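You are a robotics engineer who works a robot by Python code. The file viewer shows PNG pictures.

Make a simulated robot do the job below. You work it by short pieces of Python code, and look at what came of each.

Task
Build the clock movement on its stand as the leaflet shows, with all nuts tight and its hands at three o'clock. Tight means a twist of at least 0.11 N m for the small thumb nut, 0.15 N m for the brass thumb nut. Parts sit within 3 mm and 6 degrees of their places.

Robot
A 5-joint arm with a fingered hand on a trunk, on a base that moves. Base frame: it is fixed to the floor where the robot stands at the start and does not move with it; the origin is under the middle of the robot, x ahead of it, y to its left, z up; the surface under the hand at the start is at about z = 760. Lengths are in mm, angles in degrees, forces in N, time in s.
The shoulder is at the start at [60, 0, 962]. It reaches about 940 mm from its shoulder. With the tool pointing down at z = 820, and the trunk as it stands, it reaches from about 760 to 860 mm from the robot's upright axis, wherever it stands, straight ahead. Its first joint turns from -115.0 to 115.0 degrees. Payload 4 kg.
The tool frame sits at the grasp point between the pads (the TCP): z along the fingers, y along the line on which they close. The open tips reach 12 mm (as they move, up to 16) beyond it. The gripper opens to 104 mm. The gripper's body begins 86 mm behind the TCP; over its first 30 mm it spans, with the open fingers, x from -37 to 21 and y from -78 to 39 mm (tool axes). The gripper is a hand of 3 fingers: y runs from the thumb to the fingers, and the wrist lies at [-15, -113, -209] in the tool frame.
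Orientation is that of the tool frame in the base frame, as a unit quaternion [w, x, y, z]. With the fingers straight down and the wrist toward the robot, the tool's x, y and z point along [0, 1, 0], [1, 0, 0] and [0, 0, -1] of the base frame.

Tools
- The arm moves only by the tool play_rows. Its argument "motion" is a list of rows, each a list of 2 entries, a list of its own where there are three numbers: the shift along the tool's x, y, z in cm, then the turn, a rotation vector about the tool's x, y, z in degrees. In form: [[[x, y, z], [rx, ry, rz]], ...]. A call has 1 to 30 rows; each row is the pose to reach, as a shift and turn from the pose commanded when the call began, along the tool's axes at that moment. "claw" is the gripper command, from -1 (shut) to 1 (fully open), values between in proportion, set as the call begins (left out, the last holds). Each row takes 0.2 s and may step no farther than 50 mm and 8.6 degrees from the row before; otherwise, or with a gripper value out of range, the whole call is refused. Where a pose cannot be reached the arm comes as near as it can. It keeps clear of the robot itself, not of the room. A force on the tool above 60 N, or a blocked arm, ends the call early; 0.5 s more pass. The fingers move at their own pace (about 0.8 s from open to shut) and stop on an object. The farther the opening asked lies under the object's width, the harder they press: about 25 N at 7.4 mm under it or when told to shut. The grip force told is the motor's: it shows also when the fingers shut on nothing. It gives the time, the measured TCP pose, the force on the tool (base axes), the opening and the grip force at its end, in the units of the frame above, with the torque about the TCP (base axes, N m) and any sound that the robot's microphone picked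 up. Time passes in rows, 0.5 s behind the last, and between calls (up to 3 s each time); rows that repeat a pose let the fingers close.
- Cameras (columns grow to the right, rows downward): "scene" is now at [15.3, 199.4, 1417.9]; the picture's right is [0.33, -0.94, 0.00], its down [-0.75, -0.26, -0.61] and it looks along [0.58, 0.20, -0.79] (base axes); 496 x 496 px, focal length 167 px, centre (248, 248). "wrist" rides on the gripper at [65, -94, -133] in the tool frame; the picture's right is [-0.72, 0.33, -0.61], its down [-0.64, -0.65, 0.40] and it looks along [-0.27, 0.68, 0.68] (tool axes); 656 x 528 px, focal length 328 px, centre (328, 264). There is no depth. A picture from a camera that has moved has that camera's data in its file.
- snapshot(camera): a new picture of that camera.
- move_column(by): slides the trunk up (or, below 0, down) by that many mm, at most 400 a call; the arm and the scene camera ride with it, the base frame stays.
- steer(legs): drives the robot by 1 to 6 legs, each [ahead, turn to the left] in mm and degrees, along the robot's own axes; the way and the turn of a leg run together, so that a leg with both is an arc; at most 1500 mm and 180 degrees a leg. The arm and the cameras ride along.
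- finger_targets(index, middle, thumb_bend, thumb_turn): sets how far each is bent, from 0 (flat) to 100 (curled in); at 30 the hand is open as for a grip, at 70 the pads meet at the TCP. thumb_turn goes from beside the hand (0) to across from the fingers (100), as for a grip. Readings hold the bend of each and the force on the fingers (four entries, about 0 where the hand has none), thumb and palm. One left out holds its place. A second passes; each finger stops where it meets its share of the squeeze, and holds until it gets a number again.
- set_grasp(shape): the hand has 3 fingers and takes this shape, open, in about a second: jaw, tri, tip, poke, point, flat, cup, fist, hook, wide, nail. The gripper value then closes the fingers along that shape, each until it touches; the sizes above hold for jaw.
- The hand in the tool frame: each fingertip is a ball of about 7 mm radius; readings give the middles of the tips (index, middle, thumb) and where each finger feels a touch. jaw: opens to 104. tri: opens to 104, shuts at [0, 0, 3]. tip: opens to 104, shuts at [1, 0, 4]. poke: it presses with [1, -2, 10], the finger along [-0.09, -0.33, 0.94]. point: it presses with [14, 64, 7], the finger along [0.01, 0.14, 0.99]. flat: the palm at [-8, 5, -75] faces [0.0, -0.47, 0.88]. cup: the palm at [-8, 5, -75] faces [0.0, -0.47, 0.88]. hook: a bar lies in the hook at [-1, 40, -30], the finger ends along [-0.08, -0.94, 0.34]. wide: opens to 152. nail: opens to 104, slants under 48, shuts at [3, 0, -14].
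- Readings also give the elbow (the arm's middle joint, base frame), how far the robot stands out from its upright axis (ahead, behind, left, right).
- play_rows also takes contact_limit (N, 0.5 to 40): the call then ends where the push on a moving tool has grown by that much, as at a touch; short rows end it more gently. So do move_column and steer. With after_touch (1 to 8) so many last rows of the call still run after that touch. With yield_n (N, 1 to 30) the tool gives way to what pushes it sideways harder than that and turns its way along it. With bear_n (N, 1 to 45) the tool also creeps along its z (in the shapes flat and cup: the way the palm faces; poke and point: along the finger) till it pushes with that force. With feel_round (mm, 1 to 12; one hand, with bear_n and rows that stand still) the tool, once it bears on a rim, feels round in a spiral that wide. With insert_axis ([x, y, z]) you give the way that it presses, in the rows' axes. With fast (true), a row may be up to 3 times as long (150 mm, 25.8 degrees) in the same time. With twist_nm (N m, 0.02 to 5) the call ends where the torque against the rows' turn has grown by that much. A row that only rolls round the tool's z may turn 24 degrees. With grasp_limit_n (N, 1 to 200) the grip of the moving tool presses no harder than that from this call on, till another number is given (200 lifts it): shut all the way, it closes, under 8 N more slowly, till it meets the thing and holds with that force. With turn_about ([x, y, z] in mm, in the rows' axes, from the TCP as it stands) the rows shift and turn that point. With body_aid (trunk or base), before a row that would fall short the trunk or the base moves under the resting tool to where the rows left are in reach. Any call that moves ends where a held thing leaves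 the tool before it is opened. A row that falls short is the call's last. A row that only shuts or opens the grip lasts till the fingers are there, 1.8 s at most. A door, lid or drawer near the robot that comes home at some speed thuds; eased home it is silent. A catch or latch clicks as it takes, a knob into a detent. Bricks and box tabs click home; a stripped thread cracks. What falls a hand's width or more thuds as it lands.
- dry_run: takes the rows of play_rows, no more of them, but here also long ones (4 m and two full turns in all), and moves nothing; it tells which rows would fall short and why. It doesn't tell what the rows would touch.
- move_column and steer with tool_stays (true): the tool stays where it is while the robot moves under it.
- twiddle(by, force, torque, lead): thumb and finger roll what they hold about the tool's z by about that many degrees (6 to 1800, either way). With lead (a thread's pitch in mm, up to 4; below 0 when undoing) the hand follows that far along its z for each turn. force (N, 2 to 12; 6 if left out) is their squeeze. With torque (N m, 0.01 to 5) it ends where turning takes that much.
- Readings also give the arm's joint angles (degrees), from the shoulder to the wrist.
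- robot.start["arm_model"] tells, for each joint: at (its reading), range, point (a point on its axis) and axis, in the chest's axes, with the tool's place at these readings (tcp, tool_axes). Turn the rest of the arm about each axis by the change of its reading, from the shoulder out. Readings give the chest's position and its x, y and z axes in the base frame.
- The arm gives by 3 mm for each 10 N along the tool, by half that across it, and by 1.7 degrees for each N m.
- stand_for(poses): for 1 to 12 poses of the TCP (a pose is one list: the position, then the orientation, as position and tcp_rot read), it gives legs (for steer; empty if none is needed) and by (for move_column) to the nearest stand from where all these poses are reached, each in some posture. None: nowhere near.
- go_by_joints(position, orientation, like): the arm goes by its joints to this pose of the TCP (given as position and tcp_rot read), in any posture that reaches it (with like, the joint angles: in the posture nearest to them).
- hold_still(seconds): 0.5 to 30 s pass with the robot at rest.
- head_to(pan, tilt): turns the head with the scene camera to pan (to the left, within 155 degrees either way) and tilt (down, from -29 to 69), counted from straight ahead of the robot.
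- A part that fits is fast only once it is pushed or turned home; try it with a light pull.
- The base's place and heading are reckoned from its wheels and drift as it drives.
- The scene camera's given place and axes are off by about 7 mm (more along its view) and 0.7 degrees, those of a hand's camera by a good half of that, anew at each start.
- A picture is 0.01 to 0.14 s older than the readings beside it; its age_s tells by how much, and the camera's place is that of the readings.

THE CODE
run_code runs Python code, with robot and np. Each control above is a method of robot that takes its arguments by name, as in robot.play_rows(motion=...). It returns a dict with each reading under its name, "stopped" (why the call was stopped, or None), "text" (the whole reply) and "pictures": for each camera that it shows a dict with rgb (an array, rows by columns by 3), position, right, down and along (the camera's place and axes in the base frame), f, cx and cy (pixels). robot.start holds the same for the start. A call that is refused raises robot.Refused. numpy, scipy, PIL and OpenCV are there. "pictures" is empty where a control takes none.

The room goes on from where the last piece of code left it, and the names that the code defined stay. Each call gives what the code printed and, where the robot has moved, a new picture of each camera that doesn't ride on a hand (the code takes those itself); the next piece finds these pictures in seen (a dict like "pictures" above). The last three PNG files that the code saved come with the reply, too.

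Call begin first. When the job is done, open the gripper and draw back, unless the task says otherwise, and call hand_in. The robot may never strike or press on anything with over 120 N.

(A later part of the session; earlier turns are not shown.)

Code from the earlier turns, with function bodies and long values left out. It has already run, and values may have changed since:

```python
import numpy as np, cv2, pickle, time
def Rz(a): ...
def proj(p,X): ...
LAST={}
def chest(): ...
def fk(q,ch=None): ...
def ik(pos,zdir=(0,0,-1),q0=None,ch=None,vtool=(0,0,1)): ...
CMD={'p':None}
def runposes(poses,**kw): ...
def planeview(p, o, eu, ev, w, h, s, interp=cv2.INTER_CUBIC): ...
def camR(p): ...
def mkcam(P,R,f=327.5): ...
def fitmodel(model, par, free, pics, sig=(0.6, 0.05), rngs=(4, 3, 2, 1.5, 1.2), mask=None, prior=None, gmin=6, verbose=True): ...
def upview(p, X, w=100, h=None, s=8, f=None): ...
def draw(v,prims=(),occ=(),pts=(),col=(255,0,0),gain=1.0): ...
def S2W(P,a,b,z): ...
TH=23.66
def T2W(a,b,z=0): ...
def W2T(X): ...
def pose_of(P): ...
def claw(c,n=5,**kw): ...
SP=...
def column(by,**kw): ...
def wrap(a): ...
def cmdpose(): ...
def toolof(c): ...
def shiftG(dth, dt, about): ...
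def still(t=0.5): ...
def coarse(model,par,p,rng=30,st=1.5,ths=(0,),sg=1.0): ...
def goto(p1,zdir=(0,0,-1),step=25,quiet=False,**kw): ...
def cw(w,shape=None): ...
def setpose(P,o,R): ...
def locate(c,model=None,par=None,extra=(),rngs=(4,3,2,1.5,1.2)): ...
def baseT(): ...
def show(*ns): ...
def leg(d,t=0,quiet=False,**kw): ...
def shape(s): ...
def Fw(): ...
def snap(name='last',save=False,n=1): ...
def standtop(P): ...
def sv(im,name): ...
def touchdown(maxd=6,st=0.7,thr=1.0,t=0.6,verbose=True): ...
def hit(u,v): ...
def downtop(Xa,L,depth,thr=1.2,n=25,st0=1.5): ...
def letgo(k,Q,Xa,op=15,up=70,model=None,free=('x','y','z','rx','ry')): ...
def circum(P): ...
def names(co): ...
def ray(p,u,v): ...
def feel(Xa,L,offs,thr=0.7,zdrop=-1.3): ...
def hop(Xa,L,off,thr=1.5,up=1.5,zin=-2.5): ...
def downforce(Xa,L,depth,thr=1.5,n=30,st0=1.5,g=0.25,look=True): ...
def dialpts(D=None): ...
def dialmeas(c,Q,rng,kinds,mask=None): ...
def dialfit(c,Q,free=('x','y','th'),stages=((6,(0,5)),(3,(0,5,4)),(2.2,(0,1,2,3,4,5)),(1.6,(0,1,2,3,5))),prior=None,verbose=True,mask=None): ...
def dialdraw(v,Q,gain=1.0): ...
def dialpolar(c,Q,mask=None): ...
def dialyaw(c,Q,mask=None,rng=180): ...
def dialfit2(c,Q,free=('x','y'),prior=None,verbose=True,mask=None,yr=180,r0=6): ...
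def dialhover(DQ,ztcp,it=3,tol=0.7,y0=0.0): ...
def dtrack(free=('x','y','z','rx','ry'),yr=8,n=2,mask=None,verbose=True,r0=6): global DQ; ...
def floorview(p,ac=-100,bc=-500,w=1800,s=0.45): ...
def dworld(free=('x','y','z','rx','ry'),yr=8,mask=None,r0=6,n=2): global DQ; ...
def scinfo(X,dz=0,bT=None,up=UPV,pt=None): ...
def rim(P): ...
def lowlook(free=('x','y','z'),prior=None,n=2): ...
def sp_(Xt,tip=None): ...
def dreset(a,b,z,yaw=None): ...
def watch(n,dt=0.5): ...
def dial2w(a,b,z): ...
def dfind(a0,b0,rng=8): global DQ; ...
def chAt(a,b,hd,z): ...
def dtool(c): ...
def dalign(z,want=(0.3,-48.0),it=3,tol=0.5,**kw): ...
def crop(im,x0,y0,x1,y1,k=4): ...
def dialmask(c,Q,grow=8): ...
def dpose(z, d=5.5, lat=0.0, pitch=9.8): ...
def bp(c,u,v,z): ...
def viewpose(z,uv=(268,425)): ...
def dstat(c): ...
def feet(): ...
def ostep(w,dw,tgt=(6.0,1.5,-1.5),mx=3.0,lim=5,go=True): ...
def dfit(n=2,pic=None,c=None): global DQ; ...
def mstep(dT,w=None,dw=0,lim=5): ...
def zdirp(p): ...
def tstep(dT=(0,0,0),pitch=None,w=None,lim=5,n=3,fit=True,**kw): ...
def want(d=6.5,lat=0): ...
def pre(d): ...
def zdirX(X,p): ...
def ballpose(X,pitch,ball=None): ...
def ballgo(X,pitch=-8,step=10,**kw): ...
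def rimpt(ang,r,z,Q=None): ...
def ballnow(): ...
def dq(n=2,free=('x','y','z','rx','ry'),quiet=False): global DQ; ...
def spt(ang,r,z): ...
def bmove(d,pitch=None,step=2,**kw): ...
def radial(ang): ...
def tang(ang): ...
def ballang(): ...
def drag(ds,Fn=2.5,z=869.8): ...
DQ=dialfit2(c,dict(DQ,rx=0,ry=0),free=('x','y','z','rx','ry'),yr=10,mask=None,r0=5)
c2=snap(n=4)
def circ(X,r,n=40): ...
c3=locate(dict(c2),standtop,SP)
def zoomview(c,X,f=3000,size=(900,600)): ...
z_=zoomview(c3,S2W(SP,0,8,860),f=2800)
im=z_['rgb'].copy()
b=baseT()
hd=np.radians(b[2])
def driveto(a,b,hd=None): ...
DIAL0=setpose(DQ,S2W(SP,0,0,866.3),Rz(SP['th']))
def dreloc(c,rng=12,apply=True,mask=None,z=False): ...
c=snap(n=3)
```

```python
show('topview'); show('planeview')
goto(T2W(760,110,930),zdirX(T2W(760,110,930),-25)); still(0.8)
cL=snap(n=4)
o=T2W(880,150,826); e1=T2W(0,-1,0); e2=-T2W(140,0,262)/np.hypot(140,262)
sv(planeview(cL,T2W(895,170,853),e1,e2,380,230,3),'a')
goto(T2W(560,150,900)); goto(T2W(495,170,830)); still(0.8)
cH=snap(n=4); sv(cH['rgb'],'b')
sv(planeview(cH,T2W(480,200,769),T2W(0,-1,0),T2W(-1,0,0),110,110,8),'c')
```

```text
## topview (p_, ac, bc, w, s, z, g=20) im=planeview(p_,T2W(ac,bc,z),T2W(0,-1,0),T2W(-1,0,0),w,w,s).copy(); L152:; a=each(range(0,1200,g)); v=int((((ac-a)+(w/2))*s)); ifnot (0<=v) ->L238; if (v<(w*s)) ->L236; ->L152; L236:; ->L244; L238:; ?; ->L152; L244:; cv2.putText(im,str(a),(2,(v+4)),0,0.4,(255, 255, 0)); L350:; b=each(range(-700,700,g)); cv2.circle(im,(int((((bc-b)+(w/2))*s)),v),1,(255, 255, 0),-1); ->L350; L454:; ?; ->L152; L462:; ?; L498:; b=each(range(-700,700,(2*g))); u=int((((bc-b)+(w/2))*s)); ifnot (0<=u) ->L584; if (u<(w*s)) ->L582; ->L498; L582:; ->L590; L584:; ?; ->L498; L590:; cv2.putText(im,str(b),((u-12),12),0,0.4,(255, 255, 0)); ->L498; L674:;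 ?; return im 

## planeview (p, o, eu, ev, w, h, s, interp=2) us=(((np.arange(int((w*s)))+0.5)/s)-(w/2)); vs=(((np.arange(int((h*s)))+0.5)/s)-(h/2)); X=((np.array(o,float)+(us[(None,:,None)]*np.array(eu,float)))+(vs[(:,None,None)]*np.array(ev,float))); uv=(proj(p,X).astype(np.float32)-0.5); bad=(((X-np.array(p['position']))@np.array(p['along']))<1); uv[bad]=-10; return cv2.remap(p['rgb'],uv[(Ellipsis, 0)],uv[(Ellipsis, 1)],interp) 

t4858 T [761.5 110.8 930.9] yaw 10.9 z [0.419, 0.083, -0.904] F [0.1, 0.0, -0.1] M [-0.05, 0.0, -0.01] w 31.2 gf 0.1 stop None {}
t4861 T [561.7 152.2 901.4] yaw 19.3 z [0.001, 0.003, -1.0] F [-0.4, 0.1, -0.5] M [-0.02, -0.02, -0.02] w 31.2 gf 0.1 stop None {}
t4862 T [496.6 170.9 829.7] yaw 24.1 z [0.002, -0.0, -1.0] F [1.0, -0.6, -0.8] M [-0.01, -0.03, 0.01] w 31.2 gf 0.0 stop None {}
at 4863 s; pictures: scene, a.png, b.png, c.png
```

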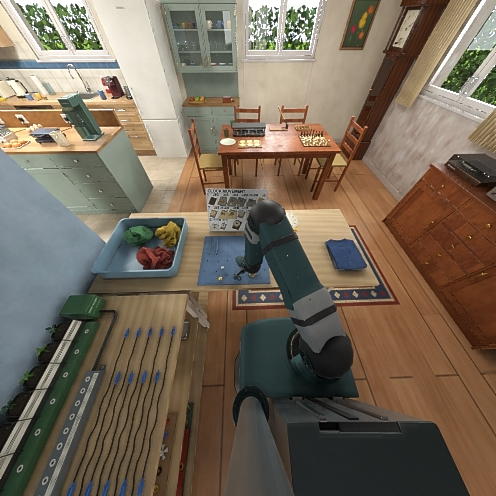

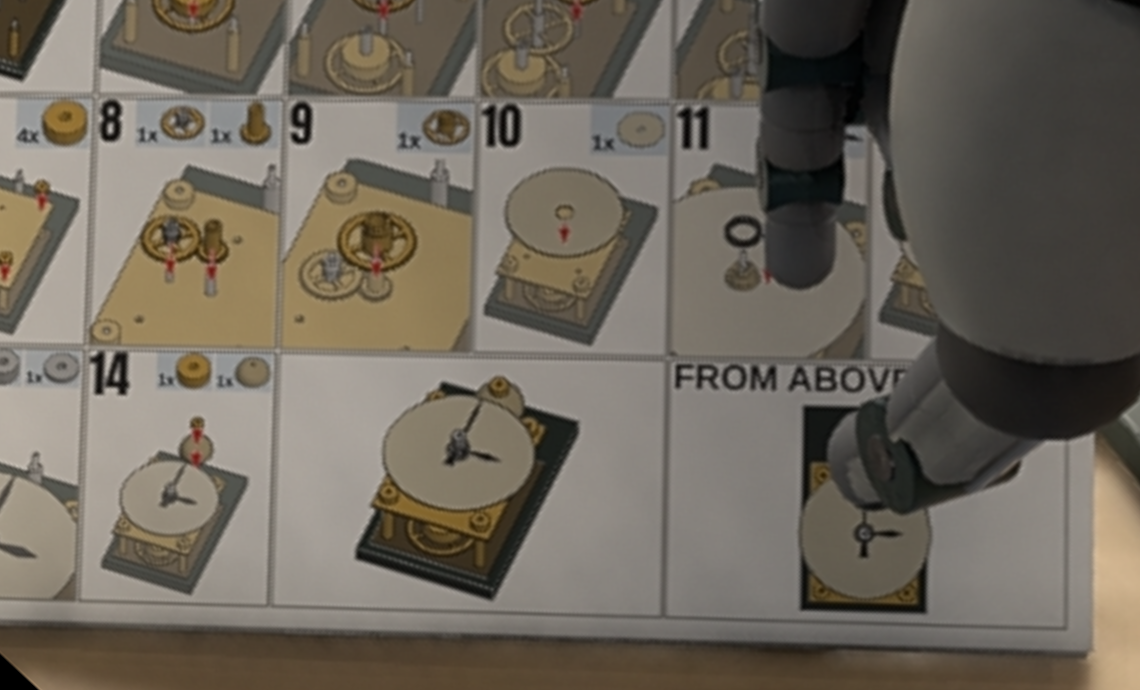

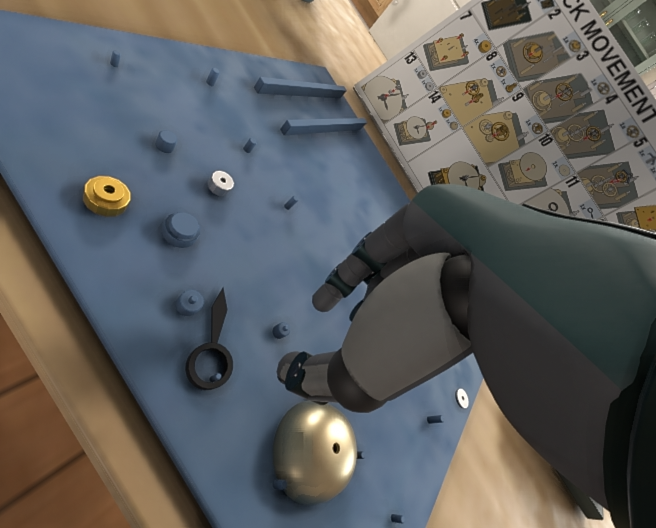

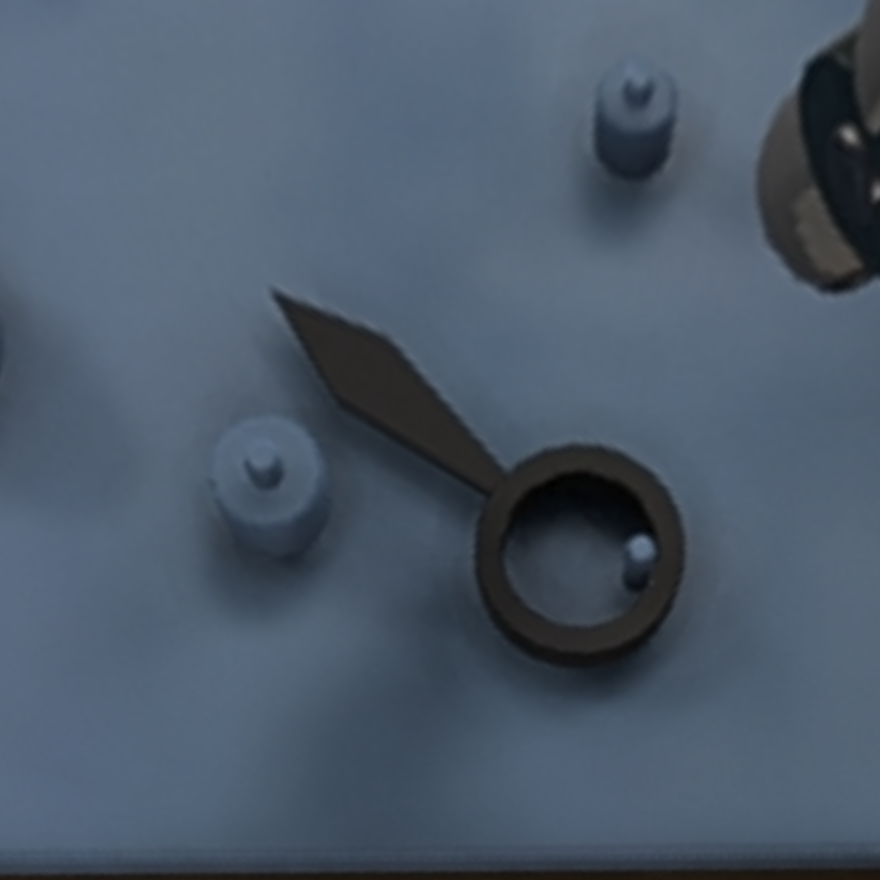

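```python
def lookat(X,tilt,dist=150,off=(45,0)):
    # TCP pose with the tool tilted forward by tilt, X seen left of the fingers
    zd=zdirX(X,-tilt); P=X; 
    for i in range(2):
        q,e=ik(P,zd); R=fk(q)[1]
        P=X-R@np.array([off[0],off[1],dist])
    return P,zd
X=T2W(475,195,770)
P,zd=lookat(X,35,dist=25,off=(40,-25)); print(W2T(P))
goto(P+[0,0,40],zd); r=goto(P,zd,contact_limit=3); still(0.8)
cH2=snap(n=4); print(W2T(cH2['position']))
sv(zoomview(cH2,X,f=1700)['rgb'],'a')
goto(T2W(520,150,900))
X=T2W(725,60,770)
goto(T2W(700,20,900)); goto(T2W(725,20,820)); still(0.8)
cM=snap(n=4); sv(planeview(cM,T2W(725,60,770),T2W(0,-1,0),T2W(-1,0,0),100,140,6),'b')
P,zd=lookat(X,35,dist=25,off=(40,-25)); print(W2T(P))
goto(P+[0,0,40],zd); r=goto(P,zd,contact_limit=3); still(0.8)
cM2=snap(n=4); print(W2T(cM2['position']))
sv(zoomview(cM2,X+T2W(10,0,0),f=1700)['rgb'],'c')
```

```text
[496.34 158.56 802.66]
t4865 T [498.4 159.1 842.8] yaw 18.9 z [0.519, 0.255, -0.816] F [0.5, -0.2, -0.2] M [-0.03, -0.03, -0.01] w 31.2 gf 0.0 stop None {}
t4868 T [499.  158.9 802.6] yaw 18.8 z [0.518, 0.253, -0.817] F [-0.3, -0.4, 0.5] M [0.0, -0.02, 0.0] w 31.2 gf 0.0 stop None {}
[333.81 159.75 861.24]
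t4870 T [520.  150.7 900.9] yaw 20.7 z [0.003, 0.003, -1.0] F [-0.1, 0.6, -0.2] M [0.01, 0.01, 0.04] w 31.2 gf 0.1 stop None {}
t4873 T [701.7  20.8 902.2] yaw 4.1 z [0.004, 0.001, -1.0] F [1.1, 0.3, 0.9] M [-0.01, 0.01, 0.02] w 31.2 gf 0.1 stop None {}
t4874 T [727.6  21.1 821.6] yaw 4.1 z [0.004, 0.0, -1.0] F [-0.8, 0.0, -0.1] M [-0.03, 0.02, -0.01] w 31.2 gf 0.0 stop None {}
[733.18  18.19 802.17]
t4877 T [734.5  18.2 843.7] yaw -0.3 z [0.572, 0.078, -0.817] F [-0.4, -0.4, 0.2] M [0.04, -0.01, 0.0] w 31.2 gf 0.0 stop None {}
t4879 T [734.2  18.  803.2] yaw -0.2 z [0.57, 0.077, -0.818] F [0.0, -0.5, 0.0] M [0.0, 0.01, 0.03] w 31.2 gf 0.0 stop None {}
[578.77  71.5  862.26]
at 4880 s; pictures: scene, a.png, b.png, c.png
```

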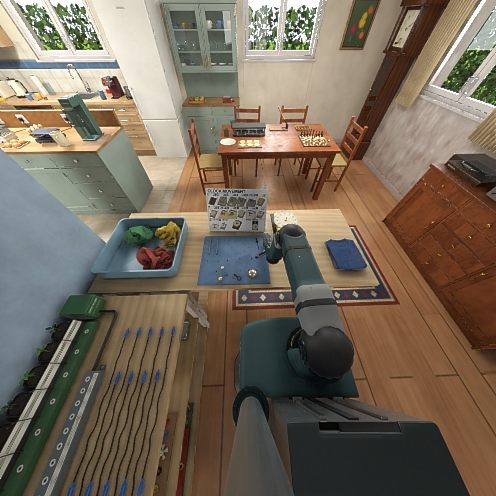

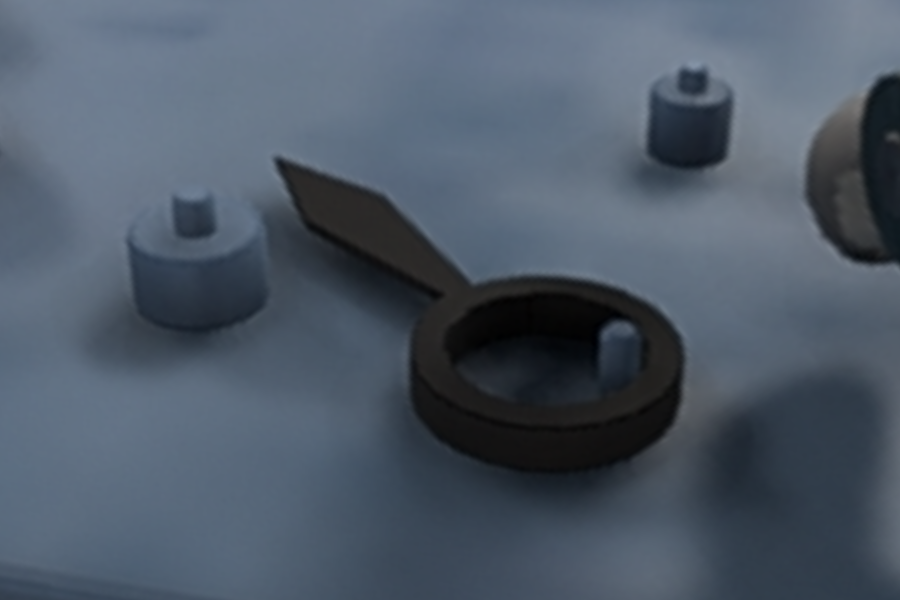

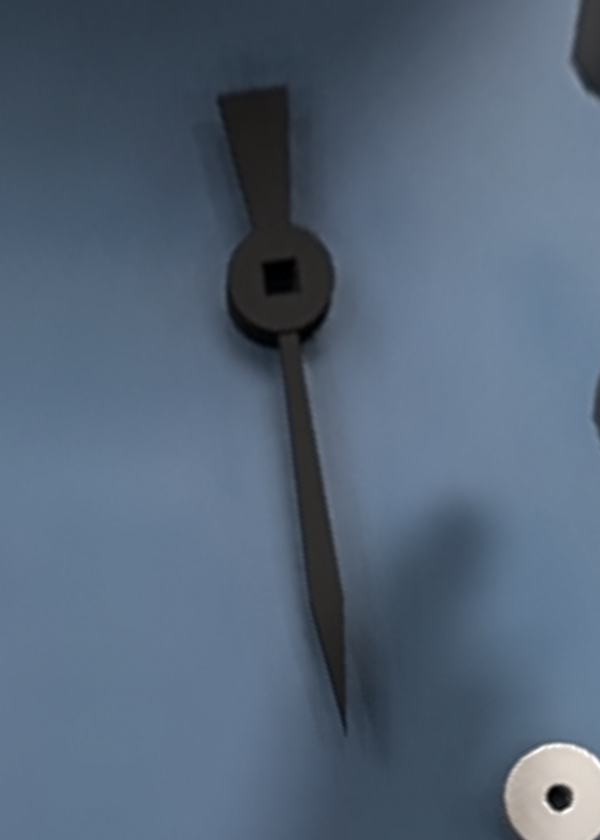

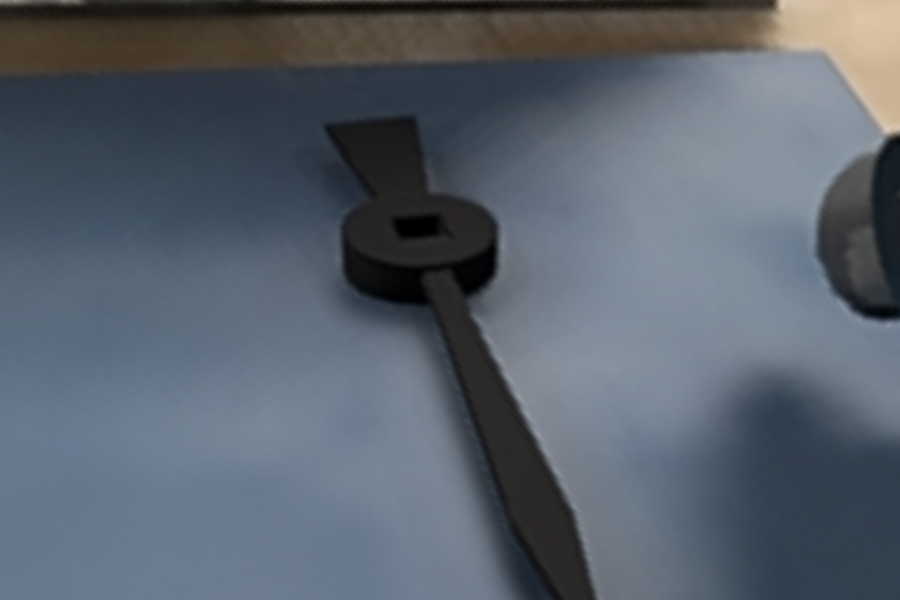

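```python
goto(T2W(640,60,900))
shape('nail')
ims=[]
for w in (46,36,26,18,8):
    claw(cw(w),6,grasp_limit_n=20); still(0.5); c=snap(n=2); print(w,LAST['grip_width'],LAST['fingertips'],LAST['bend'])
    im=c['rgb'].copy(); P,R=toolof(c)
    for t in LAST['fingertips']:
        p=proj(c,P+R@np.array(t)); cv2.drawMarker(im,(int(p[0]),int(p[1])),(255,0,0),cv2.MARKER_CROSS,4,1)
    ims.append(crop(im,255,255,395,425,3))
sv(np.vstack([np.hstack(ims[:3]),np.hstack(ims[3:]+[ims[0]*0])]),'a')
show('picknut'); show('calib'); show('puton'); show('look_held'); show('heldfit'); show('nut') if 'nut' in globals() else None
```

```text
t4882 T [640.9  59.9 902.1] yaw 8.4 z [0.007, 0.001, -1.0] F [-0.8, 0.3, -0.5] M [-0.01, -0.01, -0.02] w 31.2 gf 0.1 stop None {}
46 45.5 [[1.1, 29.6, -13.6], [-9.2, -3.8, -46.8], [0.4, -31.1, -15.4]] [62.0, 93.0, 39.0, 100.0]
36 35.4 [[2.0, 24.9, -14.0], [-9.2, -3.8, -46.8], [1.0, -26.0, -14.8]] [68.0, 93.0, 47.0, 100.0]
26 25.6 [[2.5, 20.5, -14.3], [-9.3, -4.5, -48.7], [1.7, -21.0, -14.3]] [71.0, 93.0, 50.0, 100.0]
18 18.4 [[3.7, 15.6, -14.2], [-9.5, -3.6, -47.2], [1.3, -17.3, -14.4]] [72.0, 93.0, 50.0, 100.0]
8 7.4 [[3.0, 10.7, -13.6], [-9.5, -3.6, -47.2], [3.1, -12.1, -15.8]] [74.0, 93.0, 50.0, 100.0]
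## picknut (ab, N=None, ztop=779.1, drop=2.3, op=31, model=None, show_=True) if N ->L30; N; L30:; N=NUT1; X=T2W(ab[0],ab[1],ztop); Q=dict(N,x=X[0],y=X[1],z=ztop); claw(cw(op),2,grasp_limit_n=5); goto((X+[]+(0, 0, 40)),step=25,quiet=True); still(0.5); c=snap(n=2); if model ->L254; model; L254:; Q=coarse(nut,Q,c,6,ths=(0,)); Q=overnut(Q,13,want=(0.3, -0.5),model=model,tol=0.6)#0; c=#1; nudge([]+(0, 0, -7.5),step=4,contact_limit=2.5); still(0.8); f0=Fw().copy(); ok=touchdown(9,0.8,0.9,verbose=False); tz=toolof(snap())[0][2]; print('touch',ok,tz,(Fw()-f0),LAST.get('touch')); Q['z']=(tz-drop); nudge([]+(0, 0, 0.6),step=2); still(0.5); L644:; i=each(range(3)); c=snap(n=2); Q=fitnut(c,Q,model=model); o=intl(c,pose_of(Q)[0]); print('  in tool',o.round(2),(Fw()-f0).round(1)); e=np.array([(o[0]-0.3),(o[1]+0.5),0]); ifnot (abs(e[0])<0.7) ->L996; if (abs(e[1])<1.2) ->L1008; L996:; ifnot (i==2) ->L1012; L1008:; ?; ->L1098; L1012:; nudge(((0.7*toolof(c)[1])@e),step=2); still(0.5); ->L644; L1094:; ?; L1098:; claw(-1,10,grasp_limit_n=5); still(0.5); print(wtxt(LAST)); c=snap(n=2); Q=fitnut(c,Q,model=model); if model ->L1266; model; L1266:; sethold(nut,Q,c); nudge([]+(0, 0, 8),step=3); nudge([]+(0, 0, 12),step=6); ys=[]; L1352:; i=each(range(5)); r=still(0.5); tc=r.get('touch'); if tc ->L1432; ->L1352; L1432:; if tc[0] ->L1456; ->L1352; L1456:; if tc[2] ->L1480; ->L1352; L1480:; L1534:; k=each(range(3)); app ((tc[0][k]+tc[2][k])/2); ->L1534; L1584:; []; k=ys.append; ?(k); ->L1352; L1606:; ?; ifnot ys ->L1680; <np.mean(ys,0)>->L1682; L1680:; L1682:; print('touch mid',None,LAST['grip_width']); c=snap(n=2); Q=heldfit(c,('x', 'y', 'rx', 'ry'),verbose=True); print(HELD['o'],HELD['R'][(:,2)]); return (Q,c); ?; k=?; RERAISE  

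## calib (Xa, L, off=4.5) R=est()[1]; ey=R[(:,1)].copy(); ey[2]=0; Xo=(Xa+(off*ey)); goto(((Xo+[0,0,(4.5+L)])-(R@HELD['o'])),step=10,contact_limit=3,quiet=True); CMD['p']=None; c=centre(Xo,L,tol=0.8,it=3)#0; Q=#1; e=#2; still(0.8); f0=Fw().copy(); last=e[2]; o0=HELD['o'].copy(); L358:; i=each(range(14)); nudge(np.r_[((-0.4*e[:2]),-0.7)],step=2); still(0.5); c=look_held(*(Xo,[0,0,-L]),**{}+KW)#0; Q=#1; e=#2; F=(Fw()-f0); print('   F',F.round(2)); ifnot (F[2]>0.7) ->L614; ?; ->L678; L614:; last=e[2]; o0=HELD['o'].copy(); ->L358; L674:; ?; L678:; d=(o0-CAMt2); dz=np.clip(((HELD['o'][1]-o0[1])/(d[1]/d[2])),0,3); zc=min((e[2]+dz),last); print('contact at',e[2],dz,last,'->',zc); nudge([]+(0, 0, 2.5),step=2); still(0.5); c=look_held(*(Xo,[0,0,-L]),**{}+KW)#0; Q=#1; e=#2; dz2=((HELD['o'][1]-o0[1])/(d[1]/d[2])); print('slid up',dz2); pinz(((o0[2]+zc)-max(dz2,0))); print(HELD['o']); return None 

## puton (Xa, L, depth=12.0, thr=1.2, fine=-2.5) c=centre(Xa,L,tol=0.5,it=4)#0; Q=#1; e=#2; still(0.8); f0=Fw().copy(); L122:; i=each(range(45)); ifnot (e[2]>fine) ->L152; <0.8>->L184; L152:; ifnot (e[2]>(-depth+2.5)) ->L182; <2.0>->L184; L182:; L184:; st=0.9; ifnot (e[2]>2.5) ->L238; st=max(st,(e[2]-2.5)); L238:; F=(Fw()-f0); d=(-0.5*e[:2]); ifnot (e[2]<-3) ->L432; ifnot (np.linalg.norm(F[:2])>1.2) ->L432; d=(0.25*T2W(F[0],F[1],0)[:2]); L432:; nudge(np.r_[(d,-st)],step=2); still(0.5); c=look_held(*(Xa,[0,0,-L]),**{}+KW)#0; Q=#1; e=#2; F=(Fw()-f0); print('   F',F.round(2)); ifnot (F[2]>thr) ->L750; still(1.0); F=(Fw()-f0); ifnot (F[2]>(0.8*thr)) ->L750; ?; ->L866; L750:; if (np.linalg.norm(F[:2])>4) ->L858; if (e[2]<(-depth-1.5)) ->L858; ->L122; L858:; ?; ->L866; L862:; ?; L866:; return (c,Q,e) 

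## look_held (Xa, pt, occf=<function wheelocc at 0x7ffb94baa200>, model=None, par=None, free=('x', 'y', 'z', 'rx', 'ry')) still(); c=snap(n=2); locate(c,model,par,extra=occf(heldpar(c))); Q=heldfit(c,free); o=pose_of(Q)#0; R=#1; e=((o+(R@np.array(pt,float)))-Xa); print(' off(T)',W2T(e),'tilt(T)',np.degrees(W2T(R[(:,2)])[:2]),('th %.1f'%wrap((Q.get('th',0)-SP['th']))),'held',HELD['o'],'loc',locate.d,locate.n,('med %.2f'%fitmodel.med)); return (c,Q,e) 

## heldfit (c, free=('x', 'y', 'z', 'rx', 'ry'), rngs=(3, 2, 1.5, 1.2), prior=None, verbose=False) Q0=heldpar(c); c2=dict(c); st=c['state']; m=c['mask'].copy(); ifnot ('r' in Q0) ->L394; ifnot (Q0['r']<15) ->L394; u=proj(c,pose_of(Q0)[0]); k=np.zeros_like(m); cv2.circle(k,(int(u[0]),int(u[1])),int(((Q0['r']*1.9)+4)),255,-1); m=(m|=(k&thumbmask(st['fingertips'],st['shape']))); L394:; c2['mask']=m; mod={pr=HELD['model'](P)#0; oc=#1; return (pr,(list(oc)+EXTRA))}; if prior ->L490; prior; L490:; Q=fitmodel(mod,Q0,list(free),[c2],sig=None,rngs=rngs,prior=dict(x=2,y=2,z=0.6,rx=3,ry=3,th=5),verbose=verbose)#0; cs=#1; sethold(HELD['model'],Q,c); return Q 

## nut (P) o=pose_of(P)#0; R=#1; W={return (o+(R@np.array([a,b,z],float)))}; pr=[('circ',W(0,0,0),P['r'],36,R),('circ',W(0,0,0),P['rb'],14,R),('near',W(0,0,-P['h']),P['r'],14,R)]; return (pr,[])
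at 4897 s; pictures: scene, a.png
```

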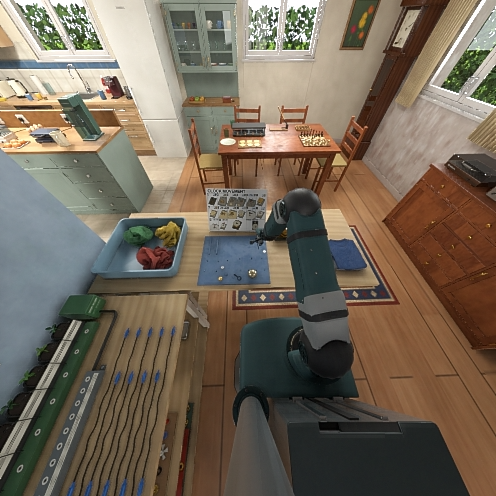

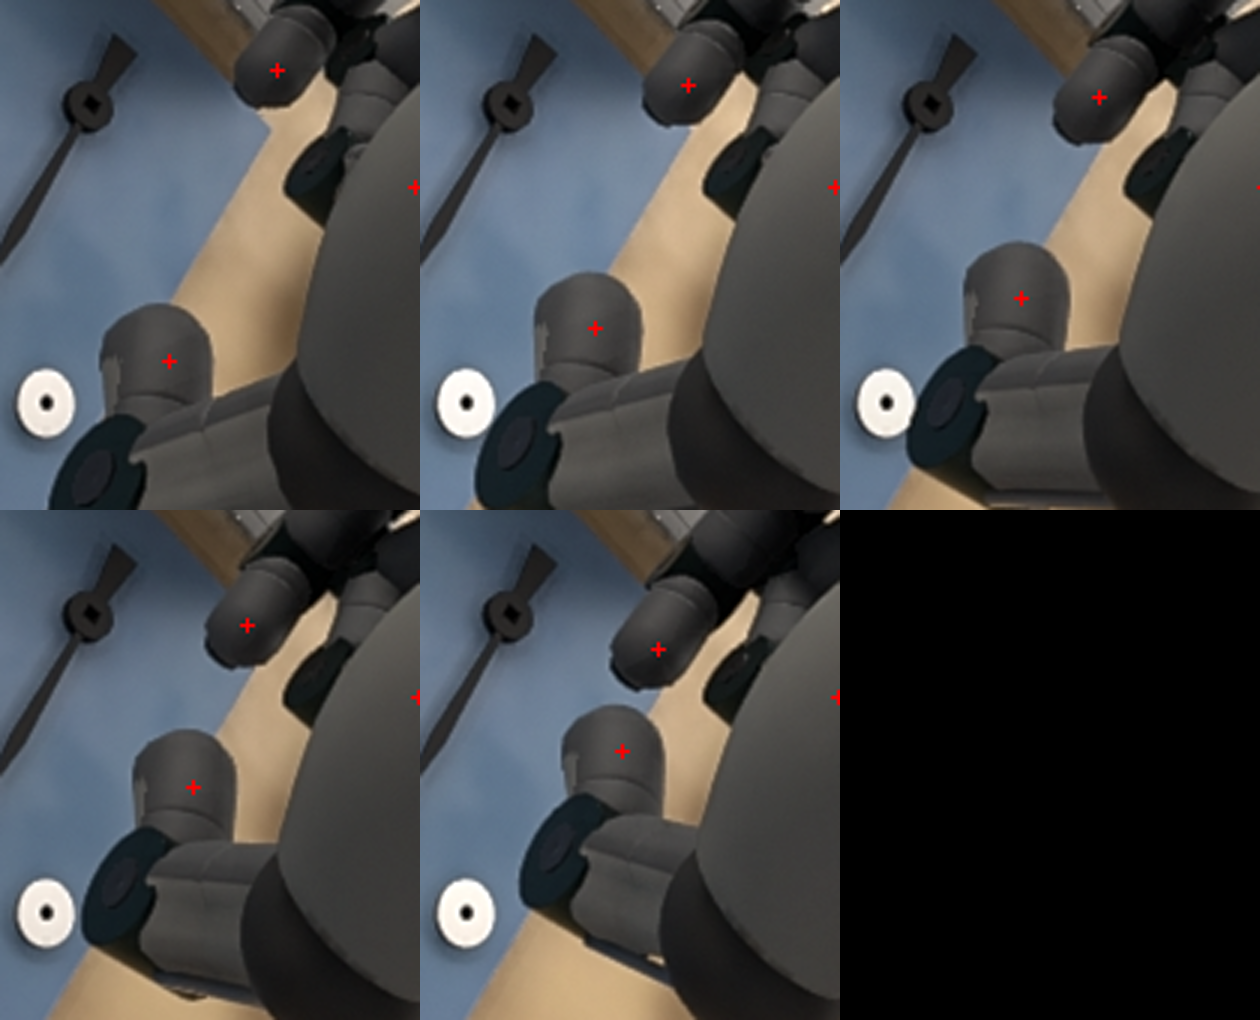

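```python
def hh(P):
    o,R=pose_of(P); W=lambda a,b,z: o+R@np.array([a,b,z],float); zb=P['zb']
    pr=[('circ',W(0,0,0),P['r'],40,R),('circ',W(0,0,0),P['rb'],30,R),('near',W(0,0,-P['h']),P['r'],16,R)]
    for s in (1,-1):
        pr+=[('seg',W(P['r']+2,s*(P['w0']+(P['w1']-P['w0'])*2/(P['l1']-P['r'])),zb),W(P['l1'],s*P['w1'],zb),12),('seg',W(P['l1'],s*P['w1'],zb),W(P['l2'],0,zb),10)]
    return pr,[]
def mh(P):
    o,R=pose_of(P); W=lambda a,b,z: o+R@np.array([a,b,z],float); zb=P['zb']; q=P['sq']
    pr=[('circ',W(0,0,0),P['r'],32,R),('near',W(0,0,-P['h']),P['r'],14,R)]
    cs=[(q,q),(-q,q),(-q,-q),(q,-q)]
    for k in range(4): pr.append(('seg',W(*cs[k],0),W(*cs[(k+1)%4],0),4))
    for s in (1,-1):
        pr+=[('seg',W(P['r']+2,s*P['w0'],zb),W(P['l1'],s*P['w1'],zb),20),('seg',W(P['l1'],s*P['w1'],zb),W(P['l2'],0,zb),10),('seg',W(-P['r']-1.5,s*P['t0'],zb),W(-P['lt'],s*P['t1'],zb),10)]
    pr.append(('seg',W(-P['lt'],P['t1'],zb),W(-P['lt'],-P['t1'],zb),6))
    return pr,[]
X=T2W(466.5,182.5,772.5)
HH=dict(x=X[0],y=X[1],z=772.5,rx=0,ry=0,th=50+TH,r=12.7,rb=9.5,h=5,zb=-0.8,w0=1.9,w1=5,l1=34.5,l2=49.5)
HH=coarse(hh,HH,cH,6,ths=(-3,0,3))
HH,cs=fitmodel(hh,HH,['x','y','z','th','r','rb','h','zb','w0','w1','l1','l2'],[cH,cH2],sig=(1.0,0.1),rngs=(5,4,3,2,1.5,1.2),gmin=3)
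print(W2T(pose_of(HH)[0]),HH['th']-TH)
ims=[draw(zoomview(c_,pose_of(HH)[0]+T2W(8,10,0),f=1500,size=(700,500)),*hh(HH),gain=1.6) for c_ in cs]; sv(np.hstack(ims),'a')
X=T2W(746.5,63,772.5)
MH=dict(x=X[0],y=X[1],z=772.5,rx=0,ry=0,th=188+TH,r=8.9,sq=2.8,h=5,zb=-0.8,w0=1.7,w1=2.7,l1=54,l2=76,lt=30,t0=3.3,t1=5.7)
MH=coarse(mh,MH,cM,6,ths=(-2,0,2))
MH,cs=fitmodel(mh,MH,['x','y','z','th','r','sq','h','zb','w0','w1','l1','l2','lt','t0','t1'],[cM,cM2],sig=(1.0,0.1),rngs=(5,4,3,2,1.5,1.2),gmin=3)
print(W2T(pose_of(MH)[0]),MH['th']-TH)
ims=[draw(zoomview(c_,pose_of(MH)[0]+T2W(-18,0,0),f=1200,size=(600,800)),*mh(MH),gain=1.6) for c_ in cs]; sv(np.hstack(ims),'b')
```

```text
n 255 med 0.13 x=352.49(1.41) y=354.14(0.98) z=773.02(1.89) th=73.85(0.18) r=12.79(0.16) rb=9.47(0.13) h=5.22(0.12) zb=-0.61(0.15) w0=1.49(0.12) w1=5.08(0.11) l1=35.07(0.57) l2=49.97(0.75)
[464.98 182.91 773.02] 50.19474008776017
n 287 med 0.10 x=659.06(2.13) y=357.51(1.02) z=772.40(2.07) th=211.94(0.08) r=8.83(0.14) sq=2.76(0.08) h=4.93(0.15) zb=-1.42(0.18) w0=1.71(0.07) w1=2.92(0.07) l1=53.23(1.01) l2=76.98(1.28) lt=32.43(0.54) t0=3.44(0.13) t1=6.15(0.14)
[747.13  62.98 772.4 ] 188.28083851380063
at 4897 s; pictures: a.png, b.png
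```

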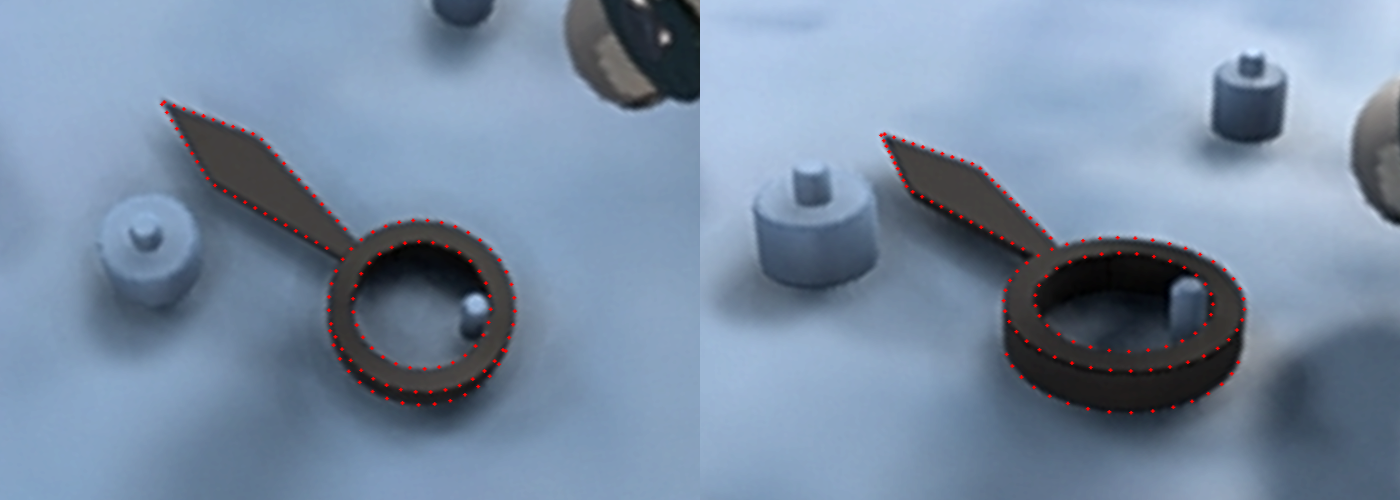

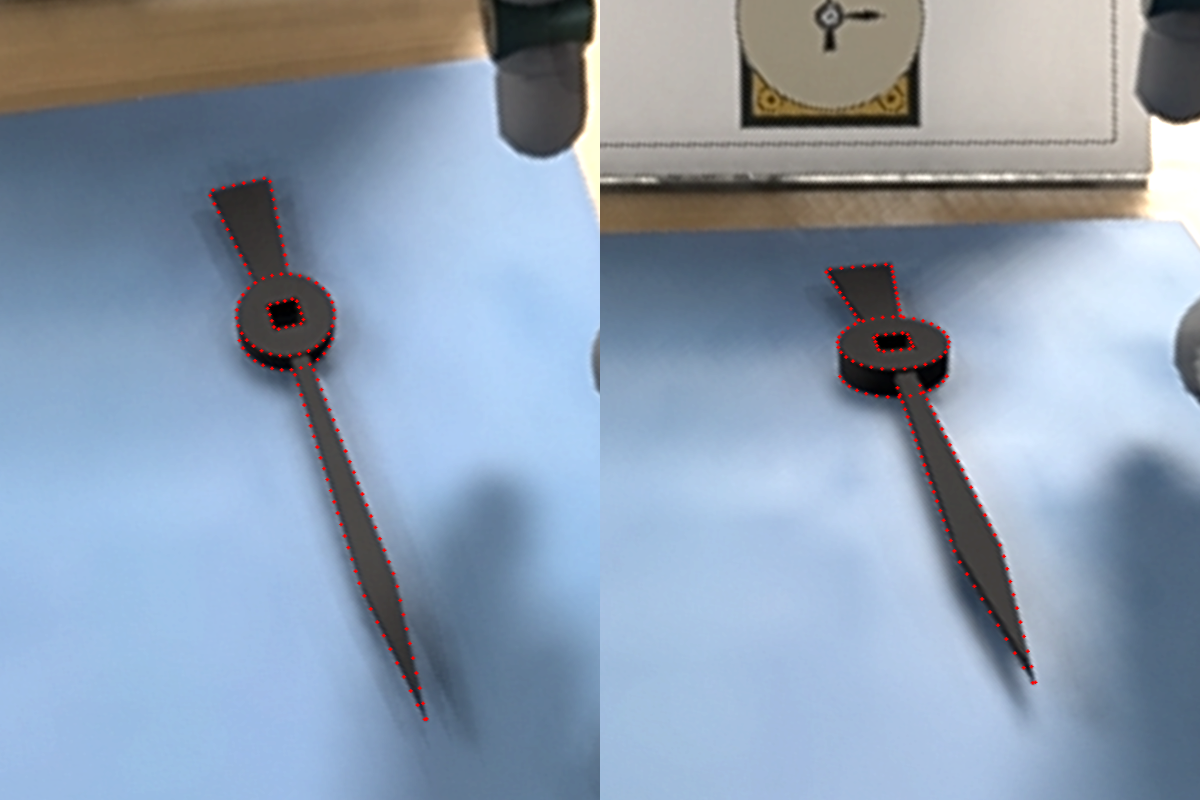

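```python
shape('poke'); still(1.0); print(LAST['fingertips'])
BALL=np.array([2.0,0.0,3.2]); BP=[0]
PM=np.ones((528,656),np.uint8)*255
cv2.fillPoly(PM,[np.array([[288,325],[300,295],[345,250],[400,190],[460,175],[656,220],[656,528],[540,528],[470,365],[375,435],[330,415],[300,360]])],0)
def pfit(model,Q,c=None,rng=5,ths=(0,),mask=None,free=('x','y','th'),verbose=False):
    c=snap(n=2) if c is None else c
    if mask is not None: c['mask']=mask
    if rng: Q=coarse(model,Q,c,rng,st=1.0,ths=ths)
    Q,_=fitmodel(model,Q,list(free),[c],sig=None,rngs=(3,2,1.5,1.2),gmin=3,verbose=verbose)
    return Q,c
def partpt(Q,al,lat,z):
    o=pose_of(Q)[0]; a=np.radians(Q['th']); return np.array([o[0]+al*np.cos(a)-lat*np.sin(a),o[1]+al*np.sin(a)+lat*np.cos(a),z])
show('touchdown')
X=partpt(MH,50,13,779)
ballgo(X+[0,0,50],0,step=20); ballgo(X+[0,0,9],0,step=8); still(0.8); f0=Fw().copy()
MH,c=pfit(mh,MH,mask=PM,verbose=True); print(W2T(pose_of(MH)[0]),MH['th']-TH)
ok=touchdown(14,0.8,0.9,verbose=False); print(ok,ballnow()[2],Fw()-f0,LAST.get('touch'))
ZB=ballnow()[2]
c=snap(n=2); sv(draw(c,*mh(MH),gain=1.3),'a')
```

```text
[[1.4, 0.1, 3.1], [-9.6, -4.2, -46.6], [6.0, -2.2, -41.3]]
## touchdown (maxd=6, st=0.7, thr=1.0, t=0.6, verbose=True) L52:; i=each(range((int((maxd/st))+1))); nudge([0,0,-st],step=2); still(t); F=(Fw()-f0); ifnot verbose ->L282; print('  ',W2T(est()[0]).round(1),F.round(1)); L282:; if (F[2]>thr) ->L304; ->L52; L304:; ?; return True; L308:; ?; return False 

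n 143 med 0.09 x=659.08(0.07) y=358.09(0.06) th=211.99(0.06)
[747.39  63.5  772.4 ] 188.33100052921253
True 776.9720061678681 [0.29 0.38 1.71] [[5.1, 4.2, 10.8], None, None]
at 4920 s; pictures: scene, a.png
```

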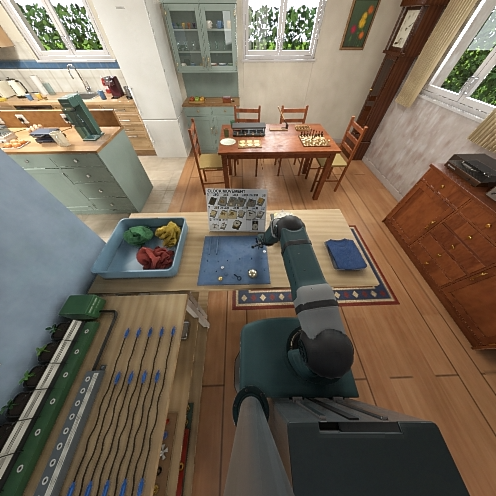

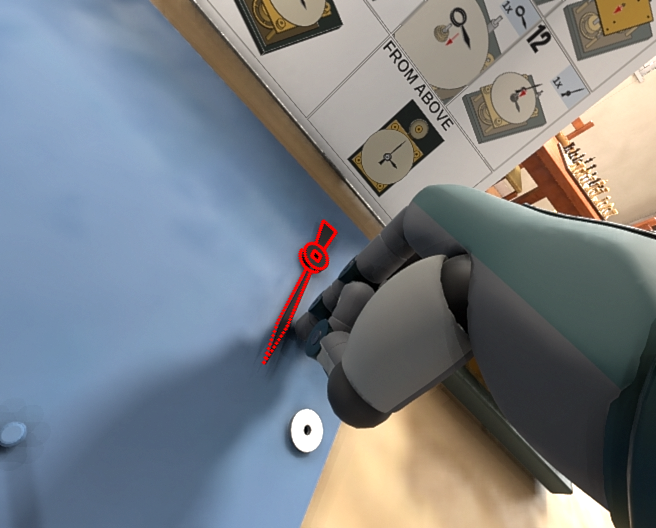

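```python
def sweep(model,Q,target,sign,rp,zb,lead=8.0,seg=25,mask=None,maxit=10,tol=1.5,name=''):
    # push the blade round its hub until it points at target (T degrees)
    for it in range(maxit):
        th=wrap(Q['th']-TH); rem=sign*wrap(target-th)
        if rem<-90: rem+=360
        if rem<tol: break
        o=pose_of(Q)[0]; b=ballnow()-o; ab=np.degrees(np.arctan2(b[1],b[0])); rb=np.linalg.norm(b[:2])
        gap=sign*wrap(Q['th']-ab); la=np.degrees(lead/rp)
        slack=max(0,gap-la) if it==0 or sweep.moved<1 else 0
        d=min(seg,rem*(0.8 if rem>6 else 1))+slack
        p,Rc=cmdpose(); err=(p+Rc@BALL)-ballnow()
        n=int(np.ceil(np.radians(d)*rp/4))+1; poses=[]
        for k in range(1,n+1):
            a=np.radians(ab+sign*d*k/n); r_=rb+(rp-rb)*k/n
            X=np.array([o[0]+r_*np.cos(a),o[1]+r_*np.sin(a),zb])+err*[1,1,1]
            P,zd,q,e=ballpose(X,BP[0]); poses.append((P,fk(q)[1]))
        r=runposes(poses,contact_limit=4); still(0.6)
        th0=Q['th']; g=d-slack
        Q,c=pfit(model,dict(Q,th=th0+sign*g*0.5),rng=6,ths=np.arange(-g*0.5-3,g*0.5+8.1,2.0),mask=mask)
        sweep.moved=abs(wrap(Q['th']-th0)); sweep.c=c
        b=ballnow()-pose_of(Q)[0]
        print(name,'hub',W2T(pose_of(Q)[0]).round(1),'th %.1f'%wrap(Q['th']-TH),'med %.2f'%fitmodel.med,'ball r %.1f gap %.1f mm z %.1f'%(np.linalg.norm(b[:2]),np.radians(sign*wrap(Q['th']-np.degrees(np.arctan2(b[1],b[0]))))*np.linalg.norm(b[:2]),ballnow()[2]),'F',(Fw()-f0).round(1),r['stopped'])
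        if r['stopped']: break
    return Q
sweep.moved=0
bmove([0,0,1.8]); still(0.5); print(ballnow()[2])
MH=sweep(mh,MH,84,-1,50,778.5,mask=PM,maxit=2)
sv(draw(sweep.c,*mh(MH),gain=1.3),'a')
```

```text
777.966530138819
 hub [747.8  60.2 772.4] th 157.9 med 0.08 ball r 51.8 gap 10.0 mm z 779.2 F [-0.3  0.2  0.1] None
 hub [745.6  60.5 772.4] th 131.8 med 0.08 ball r 46.3 gap 9.3 mm z 779.9 F [ 0.  -0.3 -0.1] None
at 4926 s; pictures: scene, a.png
```

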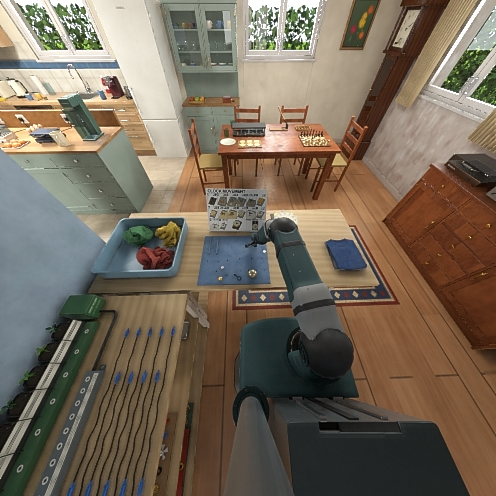

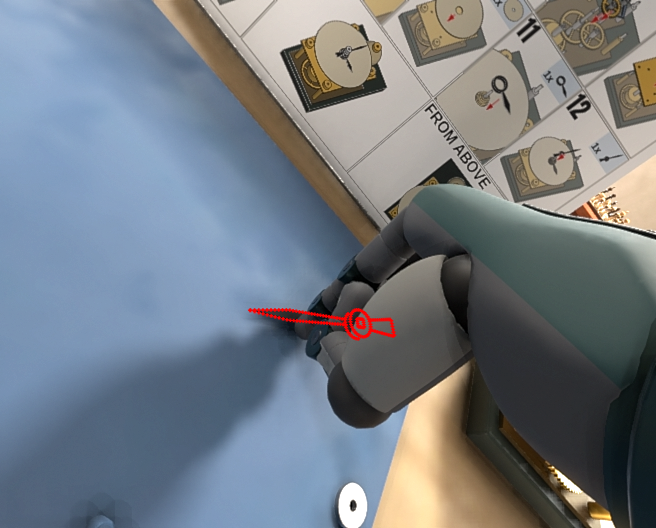

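```python
MH['x'],MH['y']=T2W(747,60.3,0)[:2]
_pf=pfit
def pfit2(model,Q,c=None,rng=5,ths=(0,),mask=None,free=('x','y','th'),verbose=False):
    c=snap(n=2) if c is None else c
    if mask is not None: c['mask']=mask
    Q=coarse(model,Q,c,1,st=1.0,ths=ths)
    Q,_=fitmodel(model,Q,list(free),[c],sig=None,rngs=(3,2,1.5,1.2),gmin=3,verbose=verbose,prior=dict(x=0.7,y=0.7,th=10))
    return Q,c
pfit=pfit2
MH=sweep(mh,MH,77,-1,50,778.3,mask=PM,maxit=3,tol=4,lead=9)
pfit=_pf
bmove(T2W(-3,0,0)); bmove([0,0,40],step=10)
goto(T2W(735,20,830)); still(0.6)
MH,c=pfit(mh,MH,rng=8,ths=np.arange(-12,12.1,2),mask=PM,verbose=True); print(W2T(pose_of(MH)[0]),MH['th']-TH)
sv(draw(c,*mh(MH),gain=1.3),'a')
```

```text
hub [746.2  61.4 772.4] th 105.4 med 0.25 ball r 49.6 gap 10.1 mm z 776.7 F [0.  0.5 0. ] None
 hub [747.   61.1 772.4] th 85.7 med 0.21 ball r 50.8 gap 9.2 mm z 778.9 F [-0.1  0.1 -0. ] None
 hub [748.3  60.9 772.4] th 84.3 med 0.24 ball r 50.1 gap 5.4 mm z 779.1 F [-0.4  0.3  0.1] None
t4936 T [735.   19.1 832.6] yaw 4.0 z [0.007, -0.0, -1.0] F [-0.3, -0.2, -0.3] M [0.01, -0.03, -0.03] w 0.0 gf 0.0 stop None {}
n 148 med 0.14 x=655.53(0.05) y=351.80(0.07) th=97.32(0.08)
[741.6   59.16 772.4 ] 73.66487274450718
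at 4936 s; pictures: scene, a.png
```

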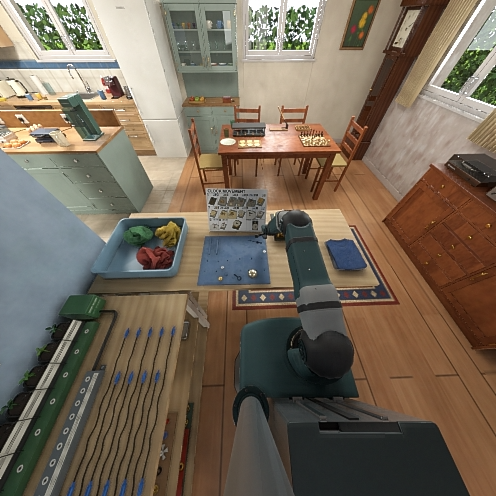

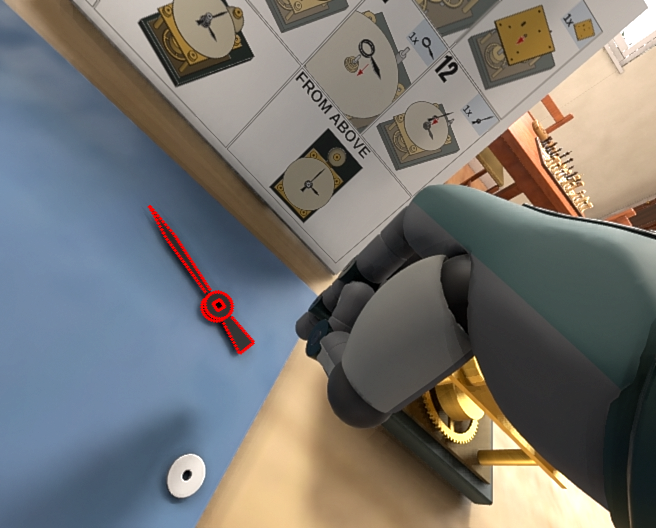

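```python
X=partpt(HH,21,11,779)
goto(T2W(640,100,880)); ballgo(X+[0,0,60],0,step=20); ballgo(X+[0,0,18],0,step=8); still(0.8)
HH,c=pfit(hh,HH,mask=PM,verbose=True,rng=4); print(W2T(pose_of(HH)[0]),HH['th']-TH)
sv(draw(c,*hh(HH),gain=1.5),'a')
X=partpt(HH,21,11,779); d=X-ballnow(); d[2]=0; print(W2T(d)); bmove(d); still(0.6); f0=Fw().copy()
r=bmove([0,0,783-ballnow()[2]],step=3,contact_limit=1.5); print(r['stopped'])
ok=touchdown(9,0.8,0.9,verbose=False); print(ok,ballnow()[2],Fw()-f0,LAST.get('touch'))
c=snap(n=2); sv(draw(c,*hh(HH),gain=1.5),'b')
```

```text
t4938 T [639.4 100.8 880.8] yaw 12.2 z [0.006, 0.003, -1.0] F [0.0, -0.5, 0.6] M [0.0, 0.02, 0.05] w 0.0 gf 0.0 stop None {}
n 74 med 0.13 x=351.69(0.06) y=353.55(0.05) th=73.32(0.69)
[464.01 182.7  773.02] 49.65544919522716
[-0.97  0.03  0.  ]
None
True 776.8683442999991 [-0.52 -1.18  3.05] [[5.3, 3.3, 9.0], None, None]
at 4956 s; pictures: scene, a.png, b.png
```

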